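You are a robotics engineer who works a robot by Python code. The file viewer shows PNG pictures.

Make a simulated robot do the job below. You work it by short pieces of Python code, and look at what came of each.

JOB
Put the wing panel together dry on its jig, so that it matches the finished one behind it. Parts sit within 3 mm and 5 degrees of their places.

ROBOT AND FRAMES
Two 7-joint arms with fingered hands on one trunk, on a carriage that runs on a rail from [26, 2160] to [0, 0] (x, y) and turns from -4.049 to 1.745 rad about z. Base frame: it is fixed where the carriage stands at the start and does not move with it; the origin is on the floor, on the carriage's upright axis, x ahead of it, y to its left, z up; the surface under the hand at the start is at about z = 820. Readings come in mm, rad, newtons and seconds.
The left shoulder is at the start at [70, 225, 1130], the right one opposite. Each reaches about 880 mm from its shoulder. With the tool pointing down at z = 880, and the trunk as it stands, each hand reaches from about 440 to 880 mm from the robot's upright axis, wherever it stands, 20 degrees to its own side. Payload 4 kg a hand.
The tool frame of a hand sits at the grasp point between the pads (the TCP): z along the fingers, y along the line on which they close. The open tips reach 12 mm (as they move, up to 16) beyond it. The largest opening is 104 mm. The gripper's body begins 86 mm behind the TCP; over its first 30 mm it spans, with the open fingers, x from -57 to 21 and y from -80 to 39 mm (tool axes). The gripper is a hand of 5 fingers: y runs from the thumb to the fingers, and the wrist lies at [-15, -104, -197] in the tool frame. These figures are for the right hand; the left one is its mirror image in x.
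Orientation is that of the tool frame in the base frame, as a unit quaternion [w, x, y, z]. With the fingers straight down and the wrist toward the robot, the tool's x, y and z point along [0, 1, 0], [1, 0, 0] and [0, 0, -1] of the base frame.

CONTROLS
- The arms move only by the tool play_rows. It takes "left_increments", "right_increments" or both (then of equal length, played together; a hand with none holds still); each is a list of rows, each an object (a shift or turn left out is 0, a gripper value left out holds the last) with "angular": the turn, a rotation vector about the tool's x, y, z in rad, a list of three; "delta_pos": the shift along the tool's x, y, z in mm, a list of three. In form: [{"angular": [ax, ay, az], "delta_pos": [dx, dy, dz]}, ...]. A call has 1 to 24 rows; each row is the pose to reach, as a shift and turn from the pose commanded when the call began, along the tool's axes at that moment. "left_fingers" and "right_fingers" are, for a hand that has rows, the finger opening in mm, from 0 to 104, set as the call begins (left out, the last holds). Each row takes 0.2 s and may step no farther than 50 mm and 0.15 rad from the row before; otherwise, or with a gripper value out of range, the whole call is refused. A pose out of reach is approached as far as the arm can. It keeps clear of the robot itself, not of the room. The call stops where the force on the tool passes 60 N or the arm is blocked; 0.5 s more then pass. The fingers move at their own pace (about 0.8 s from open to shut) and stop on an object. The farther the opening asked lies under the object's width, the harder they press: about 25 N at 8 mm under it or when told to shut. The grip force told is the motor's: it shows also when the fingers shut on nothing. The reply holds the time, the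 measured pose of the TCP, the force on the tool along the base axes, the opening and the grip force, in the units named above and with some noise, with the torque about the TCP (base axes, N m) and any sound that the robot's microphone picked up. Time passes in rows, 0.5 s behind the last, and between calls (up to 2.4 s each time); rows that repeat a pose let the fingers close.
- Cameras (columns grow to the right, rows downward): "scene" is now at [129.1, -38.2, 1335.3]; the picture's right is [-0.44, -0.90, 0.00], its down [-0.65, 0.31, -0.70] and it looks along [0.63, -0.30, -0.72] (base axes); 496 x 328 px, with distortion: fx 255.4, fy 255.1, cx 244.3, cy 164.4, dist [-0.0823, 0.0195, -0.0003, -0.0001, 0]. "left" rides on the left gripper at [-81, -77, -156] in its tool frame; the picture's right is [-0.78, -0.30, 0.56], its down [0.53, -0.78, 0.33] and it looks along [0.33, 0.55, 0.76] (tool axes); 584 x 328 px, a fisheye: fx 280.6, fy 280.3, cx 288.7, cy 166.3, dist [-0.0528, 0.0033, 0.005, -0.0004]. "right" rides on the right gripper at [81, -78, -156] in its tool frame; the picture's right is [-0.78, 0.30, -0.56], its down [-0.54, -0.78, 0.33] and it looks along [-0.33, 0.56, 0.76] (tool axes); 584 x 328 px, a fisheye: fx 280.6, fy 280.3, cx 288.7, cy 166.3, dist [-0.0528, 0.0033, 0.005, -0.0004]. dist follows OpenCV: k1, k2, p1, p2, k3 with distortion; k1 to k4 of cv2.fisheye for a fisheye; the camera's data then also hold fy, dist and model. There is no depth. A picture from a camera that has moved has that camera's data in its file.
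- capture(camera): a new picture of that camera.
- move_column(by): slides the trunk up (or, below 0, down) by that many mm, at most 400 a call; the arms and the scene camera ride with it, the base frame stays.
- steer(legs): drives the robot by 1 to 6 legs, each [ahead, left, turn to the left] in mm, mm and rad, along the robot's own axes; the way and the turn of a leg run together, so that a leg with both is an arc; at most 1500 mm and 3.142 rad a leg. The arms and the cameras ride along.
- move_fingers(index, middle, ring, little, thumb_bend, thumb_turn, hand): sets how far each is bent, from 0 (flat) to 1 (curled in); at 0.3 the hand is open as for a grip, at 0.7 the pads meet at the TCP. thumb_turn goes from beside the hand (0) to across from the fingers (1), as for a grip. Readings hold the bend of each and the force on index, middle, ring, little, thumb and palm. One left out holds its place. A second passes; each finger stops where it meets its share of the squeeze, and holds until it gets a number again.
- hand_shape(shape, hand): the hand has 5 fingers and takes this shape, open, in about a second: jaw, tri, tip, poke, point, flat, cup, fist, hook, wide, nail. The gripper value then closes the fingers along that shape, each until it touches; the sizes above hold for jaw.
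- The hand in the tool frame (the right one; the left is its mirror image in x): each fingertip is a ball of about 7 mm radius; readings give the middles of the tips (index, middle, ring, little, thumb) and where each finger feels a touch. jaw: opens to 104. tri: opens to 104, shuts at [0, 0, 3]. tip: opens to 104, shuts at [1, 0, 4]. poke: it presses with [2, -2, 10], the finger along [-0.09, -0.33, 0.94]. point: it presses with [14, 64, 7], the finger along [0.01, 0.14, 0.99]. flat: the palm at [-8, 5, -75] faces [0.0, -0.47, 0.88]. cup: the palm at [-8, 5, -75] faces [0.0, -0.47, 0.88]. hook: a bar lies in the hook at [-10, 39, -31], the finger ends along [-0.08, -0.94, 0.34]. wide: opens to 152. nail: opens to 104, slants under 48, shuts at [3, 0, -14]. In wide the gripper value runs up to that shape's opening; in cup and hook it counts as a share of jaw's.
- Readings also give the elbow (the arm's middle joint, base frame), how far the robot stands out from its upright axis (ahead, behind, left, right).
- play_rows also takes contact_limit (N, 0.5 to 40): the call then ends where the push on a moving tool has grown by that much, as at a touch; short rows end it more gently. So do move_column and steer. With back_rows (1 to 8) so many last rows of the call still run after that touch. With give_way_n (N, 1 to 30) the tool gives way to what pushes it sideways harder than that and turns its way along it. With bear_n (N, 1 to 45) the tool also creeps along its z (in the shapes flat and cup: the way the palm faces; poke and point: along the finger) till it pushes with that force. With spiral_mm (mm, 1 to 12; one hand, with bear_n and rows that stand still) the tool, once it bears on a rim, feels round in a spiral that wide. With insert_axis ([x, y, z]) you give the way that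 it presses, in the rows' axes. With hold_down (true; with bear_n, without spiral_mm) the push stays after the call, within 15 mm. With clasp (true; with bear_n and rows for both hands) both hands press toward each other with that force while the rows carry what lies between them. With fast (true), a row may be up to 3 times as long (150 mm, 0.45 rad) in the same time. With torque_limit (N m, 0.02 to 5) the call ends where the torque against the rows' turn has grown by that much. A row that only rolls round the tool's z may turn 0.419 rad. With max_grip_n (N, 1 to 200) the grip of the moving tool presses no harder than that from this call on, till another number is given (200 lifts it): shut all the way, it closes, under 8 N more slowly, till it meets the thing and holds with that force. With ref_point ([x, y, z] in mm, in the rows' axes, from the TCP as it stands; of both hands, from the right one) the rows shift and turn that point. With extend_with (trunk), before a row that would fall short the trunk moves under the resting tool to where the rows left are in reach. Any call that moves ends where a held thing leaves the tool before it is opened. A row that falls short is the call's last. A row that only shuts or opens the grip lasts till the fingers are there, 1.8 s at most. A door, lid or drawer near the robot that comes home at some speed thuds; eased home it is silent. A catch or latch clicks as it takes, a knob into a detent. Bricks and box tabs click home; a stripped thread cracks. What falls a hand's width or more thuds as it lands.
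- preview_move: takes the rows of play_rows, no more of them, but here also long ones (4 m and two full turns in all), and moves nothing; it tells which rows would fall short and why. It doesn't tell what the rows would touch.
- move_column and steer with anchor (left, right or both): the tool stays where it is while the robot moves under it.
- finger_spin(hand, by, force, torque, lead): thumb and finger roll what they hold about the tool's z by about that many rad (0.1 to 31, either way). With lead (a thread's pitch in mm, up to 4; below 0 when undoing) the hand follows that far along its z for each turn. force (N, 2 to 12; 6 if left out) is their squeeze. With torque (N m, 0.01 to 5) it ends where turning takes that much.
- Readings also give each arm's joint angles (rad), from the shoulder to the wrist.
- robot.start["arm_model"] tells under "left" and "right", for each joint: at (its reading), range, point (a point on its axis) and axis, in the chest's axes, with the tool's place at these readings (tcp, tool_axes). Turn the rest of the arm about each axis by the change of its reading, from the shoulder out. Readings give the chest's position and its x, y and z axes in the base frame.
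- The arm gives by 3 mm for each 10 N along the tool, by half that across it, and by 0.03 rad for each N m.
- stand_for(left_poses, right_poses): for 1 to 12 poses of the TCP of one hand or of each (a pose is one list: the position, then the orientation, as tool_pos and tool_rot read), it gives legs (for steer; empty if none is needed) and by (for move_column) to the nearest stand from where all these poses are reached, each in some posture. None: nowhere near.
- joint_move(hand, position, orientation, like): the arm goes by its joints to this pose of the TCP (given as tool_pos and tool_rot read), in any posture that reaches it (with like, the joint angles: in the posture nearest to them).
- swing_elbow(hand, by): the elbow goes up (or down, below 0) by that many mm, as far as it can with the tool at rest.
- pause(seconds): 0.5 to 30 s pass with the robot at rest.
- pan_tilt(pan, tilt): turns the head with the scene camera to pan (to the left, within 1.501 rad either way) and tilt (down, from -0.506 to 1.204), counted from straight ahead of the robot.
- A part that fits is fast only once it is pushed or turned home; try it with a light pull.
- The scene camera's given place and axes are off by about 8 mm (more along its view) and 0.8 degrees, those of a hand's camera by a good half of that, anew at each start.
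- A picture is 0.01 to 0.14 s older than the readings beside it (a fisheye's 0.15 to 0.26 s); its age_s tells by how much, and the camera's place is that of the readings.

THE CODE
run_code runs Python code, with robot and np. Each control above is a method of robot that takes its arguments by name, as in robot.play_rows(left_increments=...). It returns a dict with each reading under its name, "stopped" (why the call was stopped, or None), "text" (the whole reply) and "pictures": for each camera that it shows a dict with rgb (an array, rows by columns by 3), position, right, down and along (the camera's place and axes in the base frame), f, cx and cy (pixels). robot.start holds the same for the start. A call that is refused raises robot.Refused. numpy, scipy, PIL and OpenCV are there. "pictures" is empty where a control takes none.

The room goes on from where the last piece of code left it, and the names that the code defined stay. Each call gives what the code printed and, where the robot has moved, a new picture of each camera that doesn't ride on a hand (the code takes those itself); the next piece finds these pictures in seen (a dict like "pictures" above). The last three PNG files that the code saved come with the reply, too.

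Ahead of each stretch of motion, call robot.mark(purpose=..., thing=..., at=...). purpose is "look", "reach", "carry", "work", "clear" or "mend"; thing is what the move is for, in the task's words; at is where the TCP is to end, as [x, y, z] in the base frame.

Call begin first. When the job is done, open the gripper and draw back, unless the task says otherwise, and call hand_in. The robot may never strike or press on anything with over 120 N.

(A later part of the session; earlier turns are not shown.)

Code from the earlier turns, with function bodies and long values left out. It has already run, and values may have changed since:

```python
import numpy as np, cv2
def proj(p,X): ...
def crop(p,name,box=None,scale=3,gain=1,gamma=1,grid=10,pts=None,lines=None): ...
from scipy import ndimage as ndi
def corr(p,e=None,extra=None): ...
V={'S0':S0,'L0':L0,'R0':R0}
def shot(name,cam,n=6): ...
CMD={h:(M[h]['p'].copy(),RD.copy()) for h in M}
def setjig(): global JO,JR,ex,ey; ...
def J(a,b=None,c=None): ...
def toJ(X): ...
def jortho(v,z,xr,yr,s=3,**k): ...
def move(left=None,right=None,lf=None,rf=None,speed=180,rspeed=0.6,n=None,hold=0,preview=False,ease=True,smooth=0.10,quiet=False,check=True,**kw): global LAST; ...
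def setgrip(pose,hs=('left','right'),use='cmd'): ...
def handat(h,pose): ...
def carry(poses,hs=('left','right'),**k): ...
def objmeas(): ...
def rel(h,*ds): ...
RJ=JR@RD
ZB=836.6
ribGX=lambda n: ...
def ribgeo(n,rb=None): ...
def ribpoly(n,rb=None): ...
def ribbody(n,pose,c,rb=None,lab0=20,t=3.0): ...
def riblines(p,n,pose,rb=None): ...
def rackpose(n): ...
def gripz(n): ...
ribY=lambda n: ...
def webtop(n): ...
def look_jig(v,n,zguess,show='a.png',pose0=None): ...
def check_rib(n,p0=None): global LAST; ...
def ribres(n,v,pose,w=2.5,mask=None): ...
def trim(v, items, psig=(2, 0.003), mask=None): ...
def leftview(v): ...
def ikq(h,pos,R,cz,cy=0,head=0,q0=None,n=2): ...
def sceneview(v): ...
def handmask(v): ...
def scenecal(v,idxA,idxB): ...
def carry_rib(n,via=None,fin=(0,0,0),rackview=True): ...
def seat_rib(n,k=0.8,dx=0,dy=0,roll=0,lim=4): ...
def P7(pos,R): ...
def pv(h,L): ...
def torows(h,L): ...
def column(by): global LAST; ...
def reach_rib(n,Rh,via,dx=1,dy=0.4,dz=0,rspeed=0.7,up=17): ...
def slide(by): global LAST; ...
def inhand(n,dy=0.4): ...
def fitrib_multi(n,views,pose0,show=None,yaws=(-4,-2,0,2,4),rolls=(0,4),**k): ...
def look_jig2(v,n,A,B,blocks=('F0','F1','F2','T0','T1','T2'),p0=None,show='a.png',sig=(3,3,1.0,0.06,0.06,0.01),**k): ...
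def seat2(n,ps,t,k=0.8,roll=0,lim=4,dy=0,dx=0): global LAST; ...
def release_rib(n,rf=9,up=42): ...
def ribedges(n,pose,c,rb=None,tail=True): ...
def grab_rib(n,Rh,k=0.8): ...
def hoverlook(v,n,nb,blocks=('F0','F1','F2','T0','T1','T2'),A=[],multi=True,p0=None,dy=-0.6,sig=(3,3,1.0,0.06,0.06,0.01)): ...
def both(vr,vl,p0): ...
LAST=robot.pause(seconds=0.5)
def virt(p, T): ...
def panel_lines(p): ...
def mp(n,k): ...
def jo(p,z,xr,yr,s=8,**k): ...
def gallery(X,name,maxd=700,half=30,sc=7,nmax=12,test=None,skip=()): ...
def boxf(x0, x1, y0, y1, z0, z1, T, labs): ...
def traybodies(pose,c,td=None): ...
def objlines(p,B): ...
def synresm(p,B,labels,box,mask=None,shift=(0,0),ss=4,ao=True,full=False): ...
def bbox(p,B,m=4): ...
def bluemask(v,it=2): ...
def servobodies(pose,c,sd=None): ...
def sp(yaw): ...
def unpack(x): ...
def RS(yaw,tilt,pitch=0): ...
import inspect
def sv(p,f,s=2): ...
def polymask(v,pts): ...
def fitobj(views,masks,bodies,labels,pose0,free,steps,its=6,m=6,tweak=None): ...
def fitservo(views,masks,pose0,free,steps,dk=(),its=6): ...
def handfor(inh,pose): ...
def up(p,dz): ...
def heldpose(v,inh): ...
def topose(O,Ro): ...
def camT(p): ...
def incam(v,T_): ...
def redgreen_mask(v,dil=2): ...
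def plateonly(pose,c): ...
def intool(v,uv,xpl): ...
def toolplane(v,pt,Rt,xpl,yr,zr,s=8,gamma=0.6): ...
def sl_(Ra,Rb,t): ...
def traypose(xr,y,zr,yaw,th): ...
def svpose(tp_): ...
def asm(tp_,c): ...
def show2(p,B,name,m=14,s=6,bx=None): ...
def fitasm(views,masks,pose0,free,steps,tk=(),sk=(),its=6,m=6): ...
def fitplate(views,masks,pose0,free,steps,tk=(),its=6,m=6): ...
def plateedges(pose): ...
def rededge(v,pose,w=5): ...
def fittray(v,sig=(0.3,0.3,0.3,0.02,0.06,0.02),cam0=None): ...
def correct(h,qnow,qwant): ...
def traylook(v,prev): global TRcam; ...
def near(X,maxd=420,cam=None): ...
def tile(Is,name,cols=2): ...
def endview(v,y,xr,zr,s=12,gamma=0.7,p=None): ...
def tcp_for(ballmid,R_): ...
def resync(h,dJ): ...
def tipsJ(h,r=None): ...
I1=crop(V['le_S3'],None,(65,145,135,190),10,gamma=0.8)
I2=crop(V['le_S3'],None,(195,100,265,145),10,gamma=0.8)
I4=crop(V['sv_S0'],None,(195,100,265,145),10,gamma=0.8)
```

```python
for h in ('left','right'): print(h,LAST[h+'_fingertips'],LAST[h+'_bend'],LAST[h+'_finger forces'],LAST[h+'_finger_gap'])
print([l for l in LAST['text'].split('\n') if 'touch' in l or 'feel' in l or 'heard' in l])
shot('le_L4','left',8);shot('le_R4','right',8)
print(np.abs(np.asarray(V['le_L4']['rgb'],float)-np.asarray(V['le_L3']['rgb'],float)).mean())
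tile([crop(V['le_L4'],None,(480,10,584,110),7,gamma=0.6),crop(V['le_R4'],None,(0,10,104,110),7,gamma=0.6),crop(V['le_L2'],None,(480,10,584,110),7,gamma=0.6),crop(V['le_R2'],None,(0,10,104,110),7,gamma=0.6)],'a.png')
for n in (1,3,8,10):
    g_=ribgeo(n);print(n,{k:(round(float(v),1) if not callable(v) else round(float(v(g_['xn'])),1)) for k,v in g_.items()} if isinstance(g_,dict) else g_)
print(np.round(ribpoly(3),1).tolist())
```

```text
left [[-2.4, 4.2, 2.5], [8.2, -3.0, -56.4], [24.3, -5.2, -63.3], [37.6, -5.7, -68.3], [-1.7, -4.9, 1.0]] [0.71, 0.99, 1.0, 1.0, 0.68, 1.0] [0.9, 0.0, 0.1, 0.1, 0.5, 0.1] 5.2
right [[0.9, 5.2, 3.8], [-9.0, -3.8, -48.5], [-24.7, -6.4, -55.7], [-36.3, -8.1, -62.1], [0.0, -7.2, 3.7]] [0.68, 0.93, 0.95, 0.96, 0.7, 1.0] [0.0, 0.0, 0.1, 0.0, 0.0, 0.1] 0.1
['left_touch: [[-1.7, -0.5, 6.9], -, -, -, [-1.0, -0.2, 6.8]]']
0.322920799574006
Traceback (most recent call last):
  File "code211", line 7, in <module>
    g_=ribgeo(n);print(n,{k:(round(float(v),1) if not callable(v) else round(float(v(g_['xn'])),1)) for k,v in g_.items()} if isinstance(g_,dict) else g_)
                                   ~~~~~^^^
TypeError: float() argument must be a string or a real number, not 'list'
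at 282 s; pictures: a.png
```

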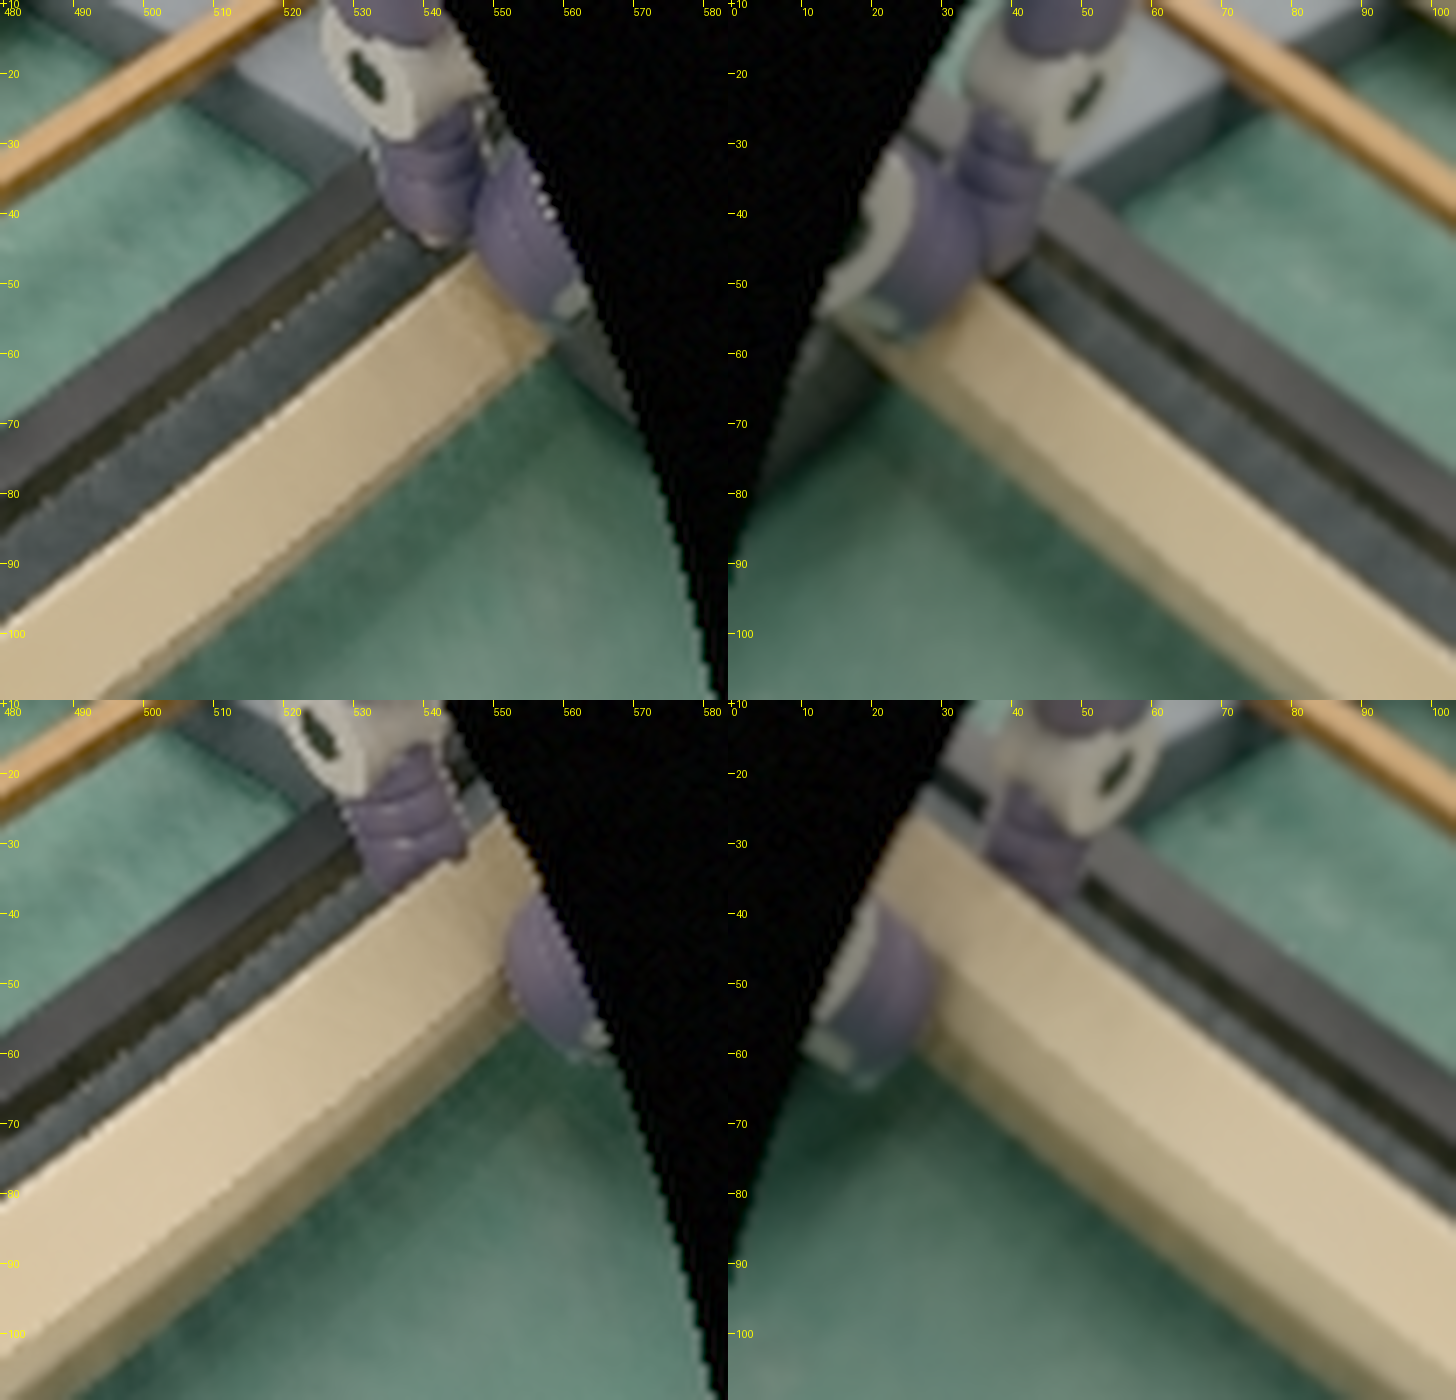

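```python
print(np.round(ribpoly(3),1).tolist())
print(np.round(ribpoly(8),1).tolist())
def profile(v,y,x0,x1,z=845,dy=12,p=None,step=0.1):
    p=p or corr(V[v]);xs_=np.arange(x0,x1,step);I=np.asarray(p['rgb'],np.float32);acc=0
    for yy in np.linspace(y-dy,y+dy,13):
        uv=proj(p,J(0,0,0)+np.stack([xs_,np.full_like(xs_,yy),np.full_like(xs_,z)],-1)@JR.T)
        acc=acc+np.stack([ndi.map_coordinates(I[...,c],[uv[:,1],uv[:,0]],order=3,mode='nearest') for c in range(3)],-1)
    return xs_,acc/13,toJ(p['position'])
def edges(v,y,x0,x1,z=845,dy=12,thr=4,p=None):
    xs_,P_,c=profile(v,y,x0,x1,z,dy,p);g=np.gradient(ndi.gaussian_filter1d(P_,3,axis=0),axis=0)/0.1;m=np.linalg.norm(g,axis=1);out=[]
    for i in range(2,len(m)-2):
        if m[i]>thr and m[i]>=m[i-1] and m[i]>m[i+1]: out.append((round(xs_[i],1),int(g[i,0])))
    return out,round((np.mean([x0,x1])-c[0])/(c[2]-z),3)
for y in (200,100,0,-100,-200):
    print('y',y)
    for v in ['le_L0','le_L1','le_R0','le_R1','L6','R6','sv_R5','tr_R3','tr_R5','tr_R9','c3_L','sv_S0']:
        p=corr(V[v]);uv=proj(p,J(260,y,845));H,W=p['rgb'].shape[:2]
        if not(8<uv[0]<W-8 and 8<uv[1]<H-8): continue
        e,s=edges(v,y,236,290,dy=8,thr=5);print('  ',v,s,e)
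```

```text
.float64(239.9), -3), (np.float64(244.1), -3), (np.float64(245.9), -3), (np.float64(248.6), 27), (np.float64(253.5), 27), (np.float64(259.9), 18), (np.float64(269.8), 2), (np.float64(272.2), -72), (np.float64(274.2), 0), (np.float64(278.2), -7), (np.float64(281.6), 13), (np.float64(289.0), 13)]
   le_R1 0.713 [(np.float64(243.7), -3), (np.float64(246.5), 18), (np.float64(252.2), 27), (np.float64(259.0), 18), (np.float64(269.4), 1), (np.float64(271.5), -61), (np.float64(273.3), -1), (np.float64(275.4), -19), (np.float64(279.3), 19), (np.float64(286.6), 7)]
   L6 0.769 [(np.float64(236.4), 9), (np.float64(238.7), -53), (np.float64(247.2), 13), (np.float64(253.0), 42), (np.float64(256.7), 3), (np.float64(260.4), 31), (np.float64(270.9), 3), (np.float64(273.2), -83), (np.float64(276.0), -27), (np.float64(280.1), 24), (np.float64(287.7), 19)]
   R6 0.808 [(np.float64(236.6), 30), (np.float64(240.0), -46), (np.float64(247.3), 12), (np.float64(253.8), 35), (np.float64(261.5), 23), (np.float64(274.9), -65), (np.float64(280.9), 19), (np.float64(288.4), 13)]
   sv_R5 0.742 [(np.float64(244.7), -2), (np.float64(248.5), 19), (np.float64(254.8), 17), (np.float64(261.7), 11), (np.float64(275.3), -42), (np.float64(281.4), 11), (np.float64(289.3), -9)]
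   tr_R3 1.447 [(np.float64(242.1), 8), (np.float64(252.9), 14), (np.float64(264.5), 9), (np.float64(280.9), -35), (np.float64(286.1), 5)]
   tr_R5 1.404 [(np.float64(240.5), 8), (np.float64(250.8), 15), (np.float64(261.7), 9), (np.float64(278.1), -33), (np.float64(283.3), 5)]
   tr_R9 1.286 [(np.float64(242.0), 10), (np.float64(252.0), 15), (np.float64(262.4), 9), (np.float64(278.5), -34), (np.float64(284.5), 7)]
   sv_S0 1.196 [(np.float64(243.6), 9), (np.float64(253.8), 15), (np.float64(263.8), 7), (np.float64(271.2), 2), (np.float64(277.9), -35), (np.float64(287.1), 8)]
y 0
   le_L0 0.61 [(np.float64(236.8), -3), (np.float64(238.5), -2), (np.float64(240.9), -4), (np.float64(243.6), -9), (np.float64(246.3), -3), (np.float64(247.9), 42), (np.float64(252.6), 45), (np.float64(257.3), 33), (np.float64(268.4), 5), (np.float64(270.1), -111), (np.float64(271.9), 2), (np.float64(277.1), -19), (np.float64(280.5), 29), (np.float64(282.5), -3), (np.float64(286.2), -5), (np.float64(288.1), 24)]
   le_L1 0.693 [(np.float64(236.6), -3), (np.float64(237.8), -3), (np.float64(241.9), -6), (np.float64(243.8), -6), (np.float64(246.4), 0), (np.float64(247.9), 46), (np.float64(253.2), 42), (np.float64(258.2), 34), (np.float64(269.8), 6), (np.float64(271.3), -120), (np.float64(273.1), 1), (np.float64(275.1), 7), (np.float64(276.6), -29), (np.float64(280.7), 32), (np.float64(282.3), -3), (np.float64(286.3), -6), (np.float64(288.0), 27)]
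   le_R0 0.597 [(np.float64(236.7), -3), (np.float64(244.3), -7), (np.float64(246.6), -1), (np.float64(248.6), 32), (np.float64(253.4), 35), (np.float64(257.9), 24), (np.float64(268.5), 3), (np.float64(271.1), -82), (np.float64(273.0), -1), (np.float64(278.1), -13), (np.float64(281.2), 19), (np.float64(286.4), -4), (np.float64(288.8), 16)]
   le_R1 0.713 [(np.float64(237.2), -3), (np.float64(240.5), -5), (np.float64(242.2), -5), (np.float64(246.6), 32), (np.float64(252.0), 35), (np.float64(257.0), 27), (np.float64(268.0), 2), (np.float64(270.3), -85), (np.float64(272.4), 1), (np.float64(275.3), -18), (np.float64(279.0), 19), (np.float64(281.4), -3), (np.float64(284.2), -4), (np.float64(286.3), 20)]
   L6 0.769 [(np.float64(236.4), 18), (np.float64(239.1), -57), (np.float64(247.7), 17), (np.float64(253.5), 44), (np.float64(256.6), 4), (np.float64(258.8), 37), (np.float64(270.4), 4), (np.float64(272.3), -96), (np.float64(274.3), 5), (np.float64(276.4), -31), (np.float64(280.7), 24), (np.float64(282.9), -2), (np.float64(286.0), -5), (np.float64(288.1), 29)]
   R6 0.808 [(np.float64(236.5), 26), (np.float64(239.7), -42), (np.float64(247.4), 12), (np.float64(253.7), 33), (np.float64(259.1), 29), (np.float64(273.2), -65), (np.float64(276.6), -22), (np.float64(280.5), 16), (np.float64(285.4), -4), (np.float64(288.1), 17)]
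   sv_R5 0.742 [(np.float64(240.9), -6), (np.float64(248.8), 18), (np.float64(254.8), 19), (np.float64(259.9), 15), (np.float64(273.7), -43), (np.float64(278.5), -6), (np.float64(282.2), 11), (np.float64(289.3), 4)]
   tr_R3 1.447 [(np.float64(236.9), -8), (np.float64(252.8), 12), (np.float64(261.5), 8), (np.float64(279.1), -30), (np.float64(285.3), 8)]
   tr_R5 1.404 [(np.float64(240.2), 8), (np.float64(251.0), 13), (np.float64(258.8), 9), (np.float64(276.5), -30), (np.float64(282.9), 7)]
   tr_R9 1.286 [(np.float64(239.4), -5), (np.float64(251.7), 13), (np.float64(259.1), 8), (np.float64(276.3), -31), (np.float64(284.5), 5)]
   sv_S0 1.196 [(np.float64(244.0), 8), (np.float64(254.1), 11), (np.float64(258.7), 12), (np.float64(276.7), -31), (np.float64(286.4), 7)]
y -100
   le_L0 0.61 [(np.float64(239.5), -4), (np.float64(243.2), -4), (np.float64(245.4), -5), (np.float64(248.0), 39), (np.float64(253.0), 30), (np.float64(255.6), 24), (np.float64(267.8), 9), (np.float64(269.4), -105), (np.float64(271.1), 1), (np.float64(272.7), 3), (np.float64(275.9), 8), (np.float64(277.4), -10), (np.float64(281.3), 7), (np.float64(286.4), -5), (np.float64(288.3), 31)]
   le_L1 0.693 [(np.float64(238.1), 3), (np.float64(244.4), -4), (np.float64(246.3), -4), (np.float64(248.0), 32), (np.float64(253.5), 30), (np.float64(256.4), 27), (np.float64(269.0), 8), (np.float64(270.5), -107), (np.float64(272.2), 6), (np.float64(275.4), 6), (np.float64(277.1), -20), (np.float64(280.2), -4), (np.float64(281.5), 6), (np.float64(286.7), -6), (np.float64(288.4), 40)]
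   le_R0 0.597 [(np.float64(243.7), -4), (np.float64(248.5), 22), (np.float64(253.3), 24), (np.float64(256.0), 16), (np.float64(267.4), 2), (np.float64(270.1), -60), (np.float64(272.3), 0), (np.float64(278.1), -7), (np.float64(281.3), 12), (np.float64(288.6), 18)]
   le_R1 0.713 [(np.float64(241.5), -3), (np.float64(246.6), 14), (np.float64(252.0), 25), (np.float64(254.9), 18), (np.float64(266.6), 2), (np.float64(269.2), -56), (np.float64(271.4), 0), (np.float64(275.5), -12), (np.float64(279.2), 8), (np.float64(286.2), 21)]
   R6 0.808 [(np.float64(239.4), -11), (np.float64(244.4), -4), (np.float64(253.6), 26), (np.float64(256.7), 20), (np.float64(268.5), 3), (np.float64(271.8), -50), (np.float64(276.5), -17), (np.float64(280.5), 12), (np.float64(284.9), -4), (np.float64(288.0), 17)]
   sv_R5 0.742 [(np.float64(240.2), -6), (np.float64(245.7), 0), (np.float64(248.8), 18), (np.float64(254.9), 22), (np.float64(272.5), -50), (np.float64(278.3), -9), (np.float64(282.2), 13), (np.float64(289.3), 2)]
   tr_R3 1.447 [(np.float64(276.2), -26), (np.float64(284.9), 5)]
   tr_R5 1.404 [(np.float64(236.9), -25), (np.float64(242.7), 4), (np.float64(252.3), 14), (np.float64(274.8), -27), (np.float64(283.6), 3)]
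   tr_R9 1.286 [(np.float64(287.1), -21)]
   sv_S0 1.196 [(np.float64(243.2), 7), (np.float64(255.3), 19), (np.float64(274.7), -26), (np.float64(285.7), 9)]
y -200
   le_R0 0.597 [(np.float64(243.4), -5), (np.float64(246.1), 0), (np.float64(248.4), 19), (np.float64(253.2), 11), (np.float64(257.6), -13)]
   le_R1 0.713 [(np.float64(238.7), -5), (np.float64(241.2), -3), (np.float64(246.5), 18), (np.float64(249.4), -2), (np.float64(251.9), 16), (np.float64(255.9), -14)]
   R6 0.808 [(np.float64(236.6), -4), (np.float64(238.3), -4), (np.float64(240.6), -3), (np.float64(267.8), 3), (np.float64(283.0), 3), (np.float64(289.1), 2)]
   sv_R5 0.742 [(np.float64(239.9), -6), (np.float64(248.7), 19), (np.float64(255.0), 44), (np.float64(271.2), -61), (np.float64(274.1), 0), (np.float64(278.1), -10), (np.float64(282.3), 11), (np.float64(289.3), 3)]
   tr_R3 1.447 [(np.float64(287.8), -23)]
   tr_R5 1.404 [(np.float64(237.5), -27), (np.float64(242.7), 6), (np.float64(252.0), 17), (np.float64(273.1), -24), (np.float64(282.5), 8)]
   tr_R9 1.286 [(np.float64(289.3), -14)]
   sv_S0 1.196 [(np.float64(242.7), 5), (np.float64(254.4), 21), (np.float64(272.7), -27), (np.float64(285.9), 10)]
at 282 s; pictures: none, as the robot has not moved
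```

```python
robot.mark(purpose='mend',thing='leading edge',at=J(262,-114,867).tolist())
move(left=[(J(261,114,868),RJ)],right=[(J(261,-114,866),RJ)],lf=22,rf=21,n=4,hold=2)
print(tipsJ('left'),tipsJ('right'))
shot('le_L5','left',8);shot('le_R5','right',8)
tile([jortho('le_L5',845,(235,305),(40,260),6),jortho('le_R5',845,(235,305),(-260,-40),6)],'b.png',1)
def pe(v,y,x0=240,x1=292,thr=10,**k):
    e,s=edges(v,y,x0,x1,dy=8,thr=thr,**k);print('  ',v,y,s,[(float(a),b) for a,b in e])
for v,y in [('le_L5',80),('le_L5',0),('le_R5',0),('le_R5',-80)]: pe(v,y)
```

```text
left J [261.92 114.09 868.3 ] err [0.92 0.09 0.3 ] [-0.08  0.08 -0.18] F [ 0.1  0.1 -0.8] T [ 0.01 -0.04  0.01] gap 22.1 grip 0.0 ff [0.0, 0.1, 0.0, 0.0, 0.0, 0.0]
right J [ 259.67 -112.76  864.7 ] err [-1.33  1.24 -1.3 ] [-0.08 -0.4  -0.01] F [ 0.7 -0.4  0. ] T [ 0.03 -0.02  0.  ] gap 20.2 grip 0.0 ff [0.0, 0.0, 0.0, 0.0, 0.1, 0.0]
[[279.4, 113.7, 863.9], [242.8, 114.5, 865.5]] [[276.9, -113.8, 860.7], [242.7, -112.9, 861.6]]
   le_L5 80 0.436 [(250.9, -6), (255.7, 33), (259.1, 45), (264.4, 25), (274.1, 5), (275.9, -104), (277.8, 3), (279.9, -5), (282.2, 24), (289.8, 14)]
   le_L5 0 0.436 [(251.5, -8), (255.6, 45), (259.1, 51), (263.1, 33), (273.6, 6), (275.3, -129), (276.9, 2), (279.9, -7), (282.5, 34), (290.1, 21)]
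   le_R5 0 0.477 [(250.4, -7), (254.4, 32), (258.2, 38), (262.4, 25), (274.9, -90), (278.8, -6), (281.4, 24), (288.9, 15)]
   le_R5 -80 0.477 [(254.2, 23), (257.9, 30), (260.7, 19), (273.9, -71), (281.5, 15), (288.8, 9)]
at 284 s; pictures: scene, b.png
```

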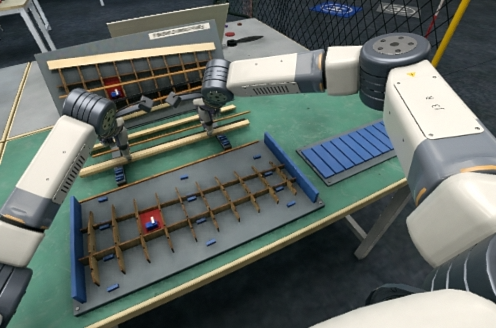

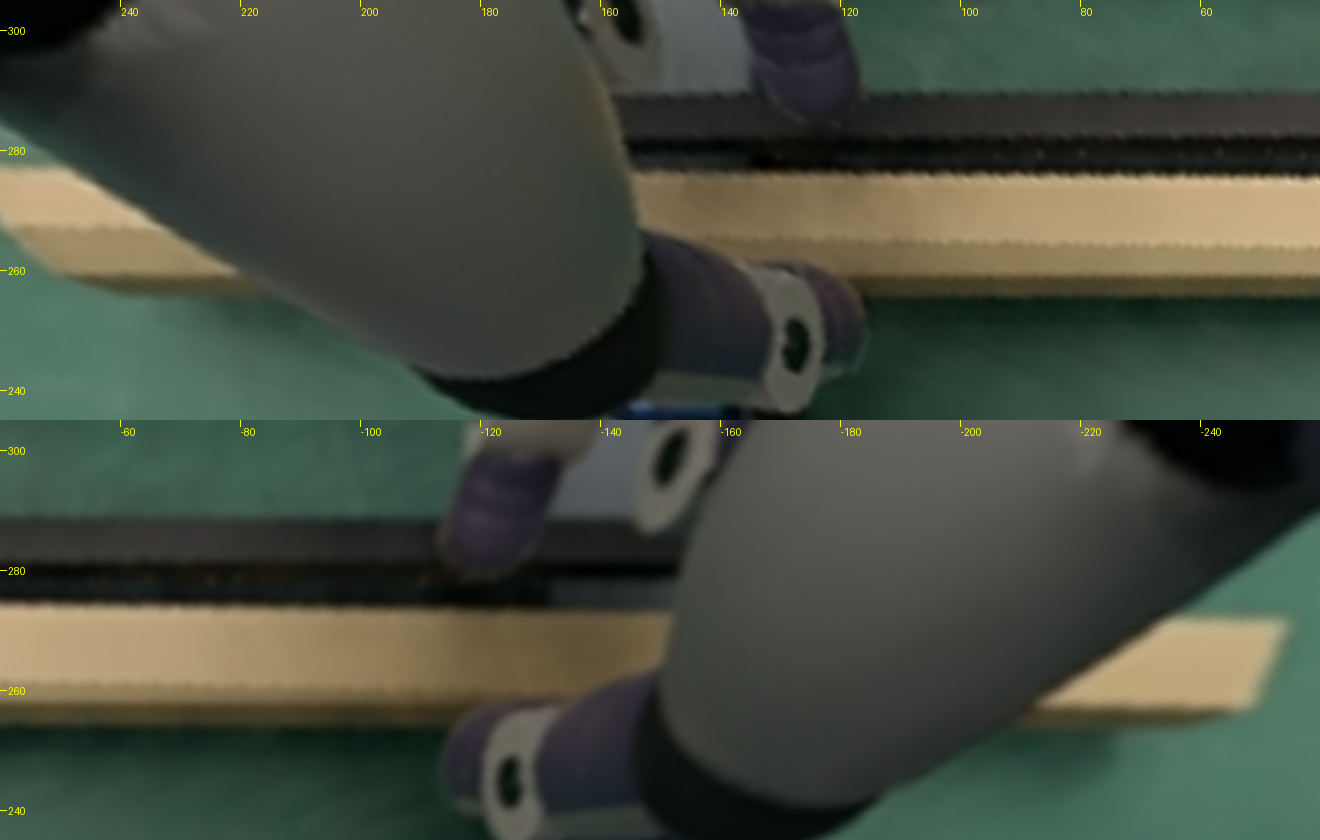

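```python
R3=RS(0,0,-3)
def relR(h,R_,*ds): return [(CMD[h][0]+JR@np.array(d_,float),R_) for d_ in ds]
robot.mark(purpose='reach',thing='leading edge',at=J(255.5,-114,845.2).tolist())
move(left=relR('left',R3,(1.6,0,-4),(1.6,0,-16.2),(-2.2,0,-19.3),(-5.8,0,-23.0)),right=relR('right',R3,(1.8,0,-2.5),(1.8,0,-13.2),(-1.8,0,-16.2),(-5.4,0,-19.9)),speed=16,hold=1,contact_limit=4,smooth=0.1)
print(tipsJ('left'),tipsJ('right'))
shot('le_L6','left',8);shot('le_R6','right',8)
tile([jortho('le_L6',845,(235,305),(40,260),6),jortho('le_R6',845,(235,305),(-260,-40),6)],'b.png',1)
for v,y in [('le_L6',80),('le_L6',0),('le_R6',0),('le_R6',-80)]: pe(v,y)
```

```text
left J [254.13 113.69 846.1 ] err [-1.07 -0.31  1.1 ] [-0.14  0.08 -0.02] F [0.3 0.  0.5] T [ 0.03 -0.02  0.01] gap 22.2 grip 0.0 ff [0.1, 0.0, 0.1, 0.0, 0.0, 0.0]
right J [ 255.67 -112.41  845.4 ] err [ 0.07  1.59 -0.7 ] [ 0.1  -0.16  0.15] F [ 0.3 -0.4 -0.9] T [-0.02 -0.05  0.02] gap 20.2 grip 0.1 ff [0.0, 0.0, 0.0, 0.0, 0.1, 0.0]
[[271.8, 113.4, 842.6], [235.2, 114.1, 842.3]] [[273.1, -113.4, 842.3], [238.9, -112.6, 841.5]]
   le_L6 80 0.622 [(244.1, -5), (248.9, 36), (253.5, 40), (259.6, 24), (269.8, 5), (271.6, -97), (273.4, 2), (275.4, -17), (278.9, 26), (286.4, 22)]
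   le_L6 0 0.622 [(244.4, -9), (248.4, 51), (253.0, 47), (257.6, 37), (268.6, 5), (270.4, -131), (271.9, 3), (275.7, -25), (279.2, 34), (280.7, -6), (286.6, 30)]
   le_R6 0 0.635 [(243.9, -8), (248.0, 35), (252.8, 36), (257.4, 25), (270.5, -90), (275.7, -11), (278.9, 21), (286.4, 19)]
   le_R6 -80 0.635 [(242.9, -5), (247.5, 27), (252.2, 30), (255.4, 19), (269.2, -72), (276.0, -6), (279.2, 15), (286.5, 15)]
at 286 s; pictures: scene, b.png
```

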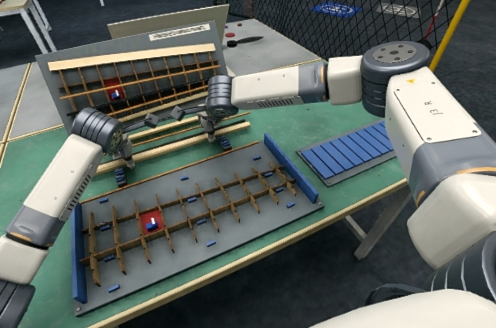

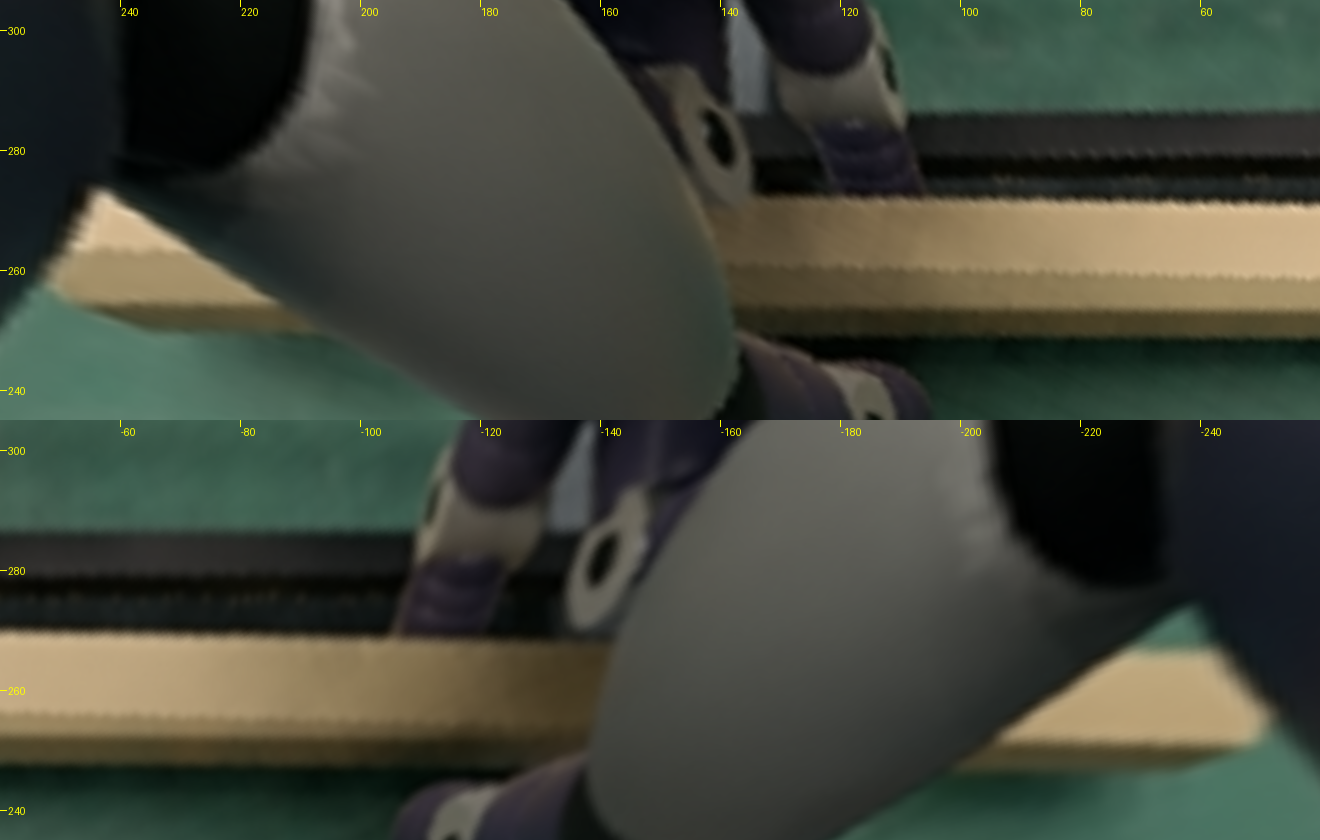

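```python
move(left=rel('left',(2.5,0,-0.7)),right=rel('right',(0.5,0,-0.3)),lf=0,rf=0,n=4,max_grip_n=7,hold=1)
print(tipsJ('left'),tipsJ('right'),LAST.get('left_touch'),LAST.get('right_touch'))
shot('le_L7','left',8);shot('le_R7','right',8)
tile([jortho('le_L7',845,(235,305),(40,260),6),jortho('le_R7',845,(235,305),(-260,-40),6)],'b.png',1)
for v,y in [('le_L7',80),('le_L7',0),('le_R7',0),('le_R7',-80)]: pe(v,y)
```

```text
left J [257.14 112.63 846.6 ] err [-0.56 -1.37  2.3 ] [-0.14  0.08 -0.02] F [ 0.1  0.7 -0.9] T [0.   0.02 0.01] gap 9.7 grip 7.5 ff [6.4, 0.0, 0.0, 0.1, 6.4, 0.0]
right J [ 255.77 -112.71  845.5 ] err [-0.33  1.29 -0.3 ] [ 0.1  -0.16  0.15] F [ 0.9 -0.1 -0.9] T [-0.02 -0.02 -0.01] gap 6.1 grip 7.0 ff [6.7, 0.1, 0.1, 0.1, 6.7, 0.0]
[[270.1, 112.1, 843.5], [247.0, 112.6, 842.9]] [[265.0, -111.4, 842.0], [242.7, -112.9, 842.3]] [[-1.4, 6.3, 3.1], None, None, None, [-0.3, -5.4, 3.0]] [[1.2, 4.0, 3.5], None, None, None, [-0.2, -7.0, 2.8]]
   le_L7 80 0.613 [(246.9, 40), (251.2, 42), (257.1, 23), (267.4, 4), (269.1, -98), (276.5, -18), (279.9, 24), (287.3, 22)]
   le_L7 0 0.613 [(241.0, -9), (245.2, 49), (249.5, 50), (254.0, 37), (264.9, 5), (266.7, -127), (268.1, 1), (276.6, -22), (280.2, 28), (287.4, 32)]
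   le_R7 0 0.632 [(241.7, -7), (245.6, 35), (250.2, 37), (254.8, 25), (267.7, -82), (277.3, -14), (280.7, 21), (288.2, 17)]
   le_R7 -80 0.632 [(244.0, 27), (248.5, 31), (251.6, 20), (265.4, -69), (267.6, 3), (277.5, -9), (280.8, 14), (288.2, 13)]
at 288 s; pictures: scene, b.png
```

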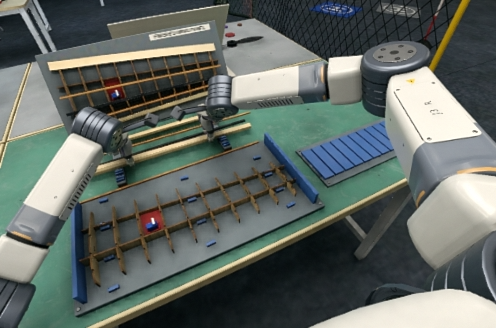

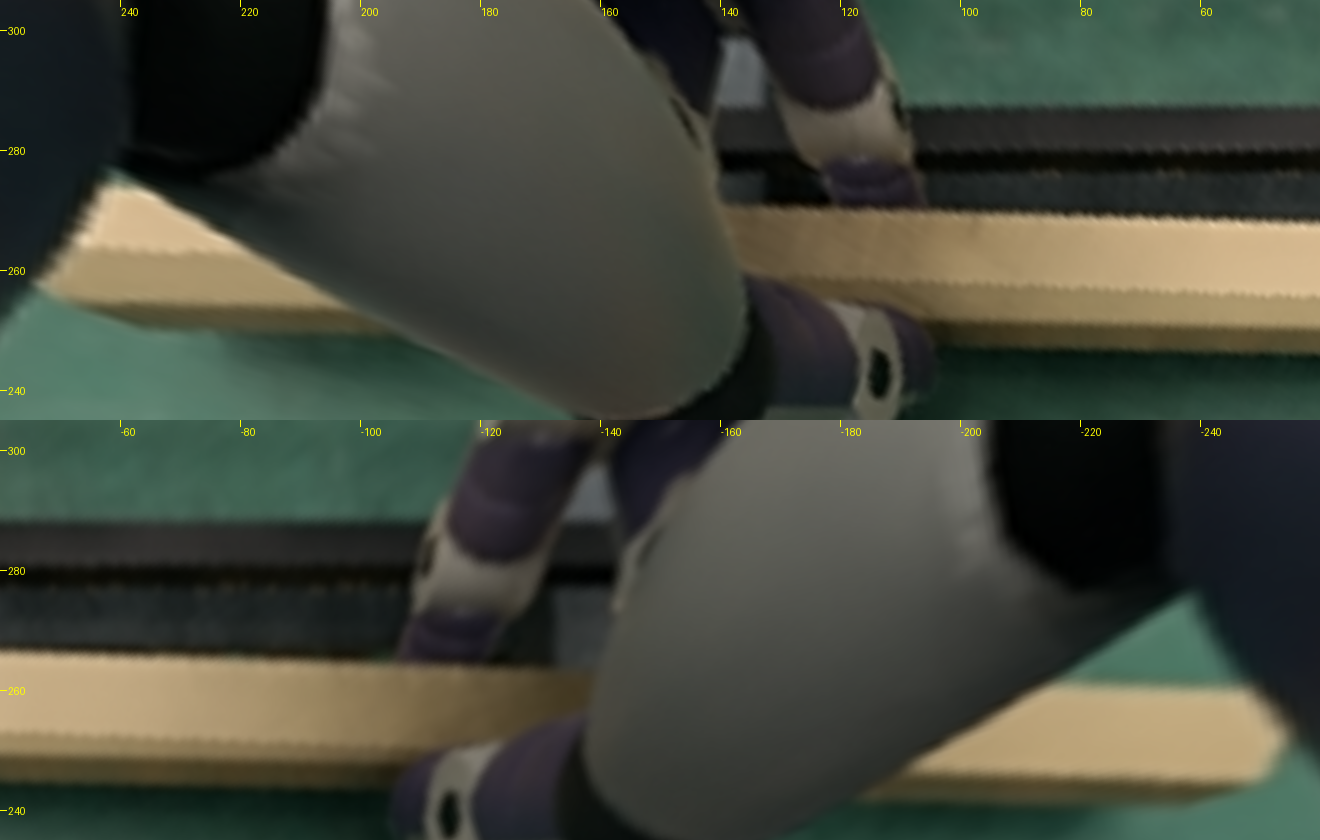

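```python
resync('left',(-0.5,-0.5,1.3));resync('right',(-0.1,1.0,-0.4))
LE0=np.array([250.8,0.0,ZB,-0.0205,0,0]);setgrip(LE0)
LEF=np.array([-58.1,0,ZB,0.0394,0,0])
def P6(x,y,z,yaw,rx=0,ry=0): return np.array([x,y,z,yaw,rx,ry],float)
pLE=[up(LE0,26),P6(222,1,890,-0.012),P6(-20,3,892,0.03,0.01),P6(-59.5,3.5,886,0.0394,0.034),P6(-59.5,3.5,868.5,0.0394,0.034)]
def pv2(poses):
    return robot.preview_move(left_increments=torows('left',[handat('left',p_) for p_ in poses]),right_increments=torows('right',[handat('right',p_) for p_ in poses]))['text']
print(pv2(pLE+[LEF]))
for h in ('left','right'): print(toJ(handat(h,LEF)[0]),LAST[h+'_joint angles'])
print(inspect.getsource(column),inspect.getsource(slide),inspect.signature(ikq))
print({h:[np.round(j['range'],2).tolist() for j in robot.start['arm_model'][h]['joints']] if 'joints' in robot.start['arm_model'][h] else robot.start['arm_model'][h].keys() for h in ('left','right')})
```

```text
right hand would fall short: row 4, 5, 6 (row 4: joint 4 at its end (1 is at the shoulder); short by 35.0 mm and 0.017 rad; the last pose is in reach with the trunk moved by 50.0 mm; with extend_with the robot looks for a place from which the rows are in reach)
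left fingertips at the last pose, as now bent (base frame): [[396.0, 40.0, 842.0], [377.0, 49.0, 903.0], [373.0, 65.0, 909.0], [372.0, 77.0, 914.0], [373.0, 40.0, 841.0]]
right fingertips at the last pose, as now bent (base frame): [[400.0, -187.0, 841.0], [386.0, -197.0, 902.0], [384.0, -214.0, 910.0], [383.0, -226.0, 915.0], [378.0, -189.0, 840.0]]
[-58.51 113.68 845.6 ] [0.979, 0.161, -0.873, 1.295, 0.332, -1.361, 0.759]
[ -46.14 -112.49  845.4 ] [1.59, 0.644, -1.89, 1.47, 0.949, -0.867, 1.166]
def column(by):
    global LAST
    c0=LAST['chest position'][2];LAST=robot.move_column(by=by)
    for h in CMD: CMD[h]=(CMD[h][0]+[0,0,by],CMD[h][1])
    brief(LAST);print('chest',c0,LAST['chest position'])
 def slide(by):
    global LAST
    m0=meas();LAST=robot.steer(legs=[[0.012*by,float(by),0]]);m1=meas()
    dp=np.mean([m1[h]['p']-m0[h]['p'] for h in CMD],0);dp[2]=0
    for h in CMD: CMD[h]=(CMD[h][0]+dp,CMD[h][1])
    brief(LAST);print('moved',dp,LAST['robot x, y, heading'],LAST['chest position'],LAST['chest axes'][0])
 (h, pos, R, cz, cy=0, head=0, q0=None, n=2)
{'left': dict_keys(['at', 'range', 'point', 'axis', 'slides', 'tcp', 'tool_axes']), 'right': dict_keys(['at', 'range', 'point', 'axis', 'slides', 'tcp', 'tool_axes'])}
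at 288 s; pictures: scene
```

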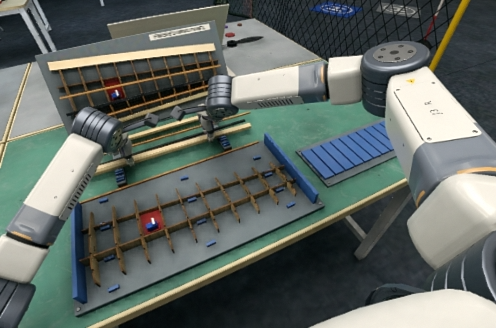

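```python
robot.mark(purpose='carry',thing='leading edge',at=handat('right',LEF)[0].tolist())
column(110)
print(tipsJ('left'),tipsJ('right'),LAST.get('left_touch'),LAST.get('right_touch'))
pLE=[P6(120,2,925,0.005),P6(-30,3,896,0.032,0.02),P6(-59.5,3.5,885,0.0394,0.034),P6(-59.5,3.5,868.5,0.0394,0.034)]
print(pv2(pLE+[LEF]))
```

```text
left J [258.14 112.64 954.6 ] err [ 0.94 -0.86 -1.  ] [-0.14  0.08 -0.02] F [ 0.8 -0.2 -0.1] T [-0.01  0.01 -0.02] gap 9.7 grip 6.6 ff [6.3, 0.0, 0.0, 0.1, 6.5, 0.0]
right J [ 255.48 -113.22  955.  ] err [-0.52 -0.22 -0.4 ] [ 0.1  -0.16  0.15] F [ 0.8 -0.1  0.1] T [0.02 0.01 0.02] gap 6.1 grip 6.8 ff [6.6, 0.0, 0.1, 0.0, 6.7, 0.0]
chest 1132.8 [0.6, -1.2, 1238.1]
[[271.1, 112.1, 951.5], [248.0, 112.6, 950.9]] [[264.7, -111.9, 951.5], [242.4, -113.4, 951.8]] [[-1.4, 6.7, 2.4], None, None, None, [0.2, -4.5, 3.6]] [[1.2, 5.3, 4.2], None, None, None, [-0.1, -7.0, 3.7]]
every row is in reach
left fingertips at the last pose, as now bent (base frame): [[395.0, 40.0, 842.0], [378.0, 49.0, 903.0], [374.0, 65.0, 910.0], [372.0, 77.0, 915.0], [372.0, 40.0, 842.0]]
right fingertips at the last pose, as now bent (base frame): [[401.0, -186.0, 841.0], [387.0, -197.0, 902.0], [385.0, -213.0, 910.0], [384.0, -225.0, 915.0], [379.0, -188.0, 841.0]]
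at 290 s; pictures: scene
```

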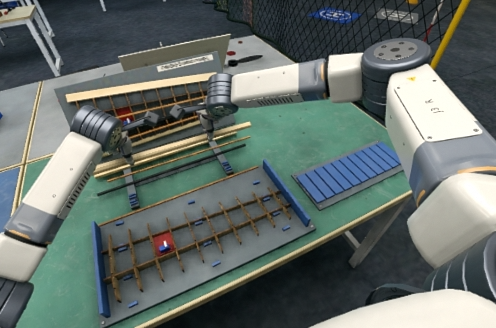

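```python
carry(pLE[:3],speed=150,hold=2)
print(tipsJ('left'),tipsJ('right'),LAST.get('left_touch'),LAST.get('right_touch'))
print(LAST['right_joint angles'],LAST['right_elbow'],LAST['left_joint angles'],LAST['left_elbow'])
shot('le_L8','left',8);shot('le_R8','right',8);shot('le_S8','scene',8)
sv(V['le_L8'],'a.png');sv(V['le_R8'],'b.png');sv(V['le_S8'],'c.png')
```

```text
left J [-60.58 119.01 898.2 ] err [-0.69  2.21  0.34] [-0.54 -0.09 -0.41] F [ 1.4 -2.9 -0.8] T [0.   0.01 0.  ] gap 9.8 grip 6.4 ff [6.6, 0.0, 0.0, 0.1, 6.4, 0.0]
right J [ -49.11 -108.65  888.6 ] err [-1.58  0.57 -1.36] [ 0.01 -0.16  0.01] F [ 0.   3.1 -0.3] T [0.01 0.02 0.  ] gap 6.1 grip 6.9 ff [6.8, 0.1, 0.1, 0.0, 6.8, 0.1]
[[-49.2, 118.6, 895.2], [-72.0, 117.6, 893.9]] [[-40.0, -106.7, 885.2], [-61.8, -107.8, 885.4]] [[-0.5, 6.2, 3.1], None, None, None, [-1.1, -5.1, 3.0]] [[1.6, 4.9, 3.2], None, None, None, [0.9, -7.1, 2.3]]
[1.354, 1.038, -2.063, 2.456, 0.209, -1.262, 1.752] [248.0, -510.5, 1188.7] [0.475, 0.396, -1.168, 2.316, -0.079, -1.909, 1.189] [222.9, 337.0, 959.4]
at 293 s; pictures: scene, a.png, b.png, c.png
```

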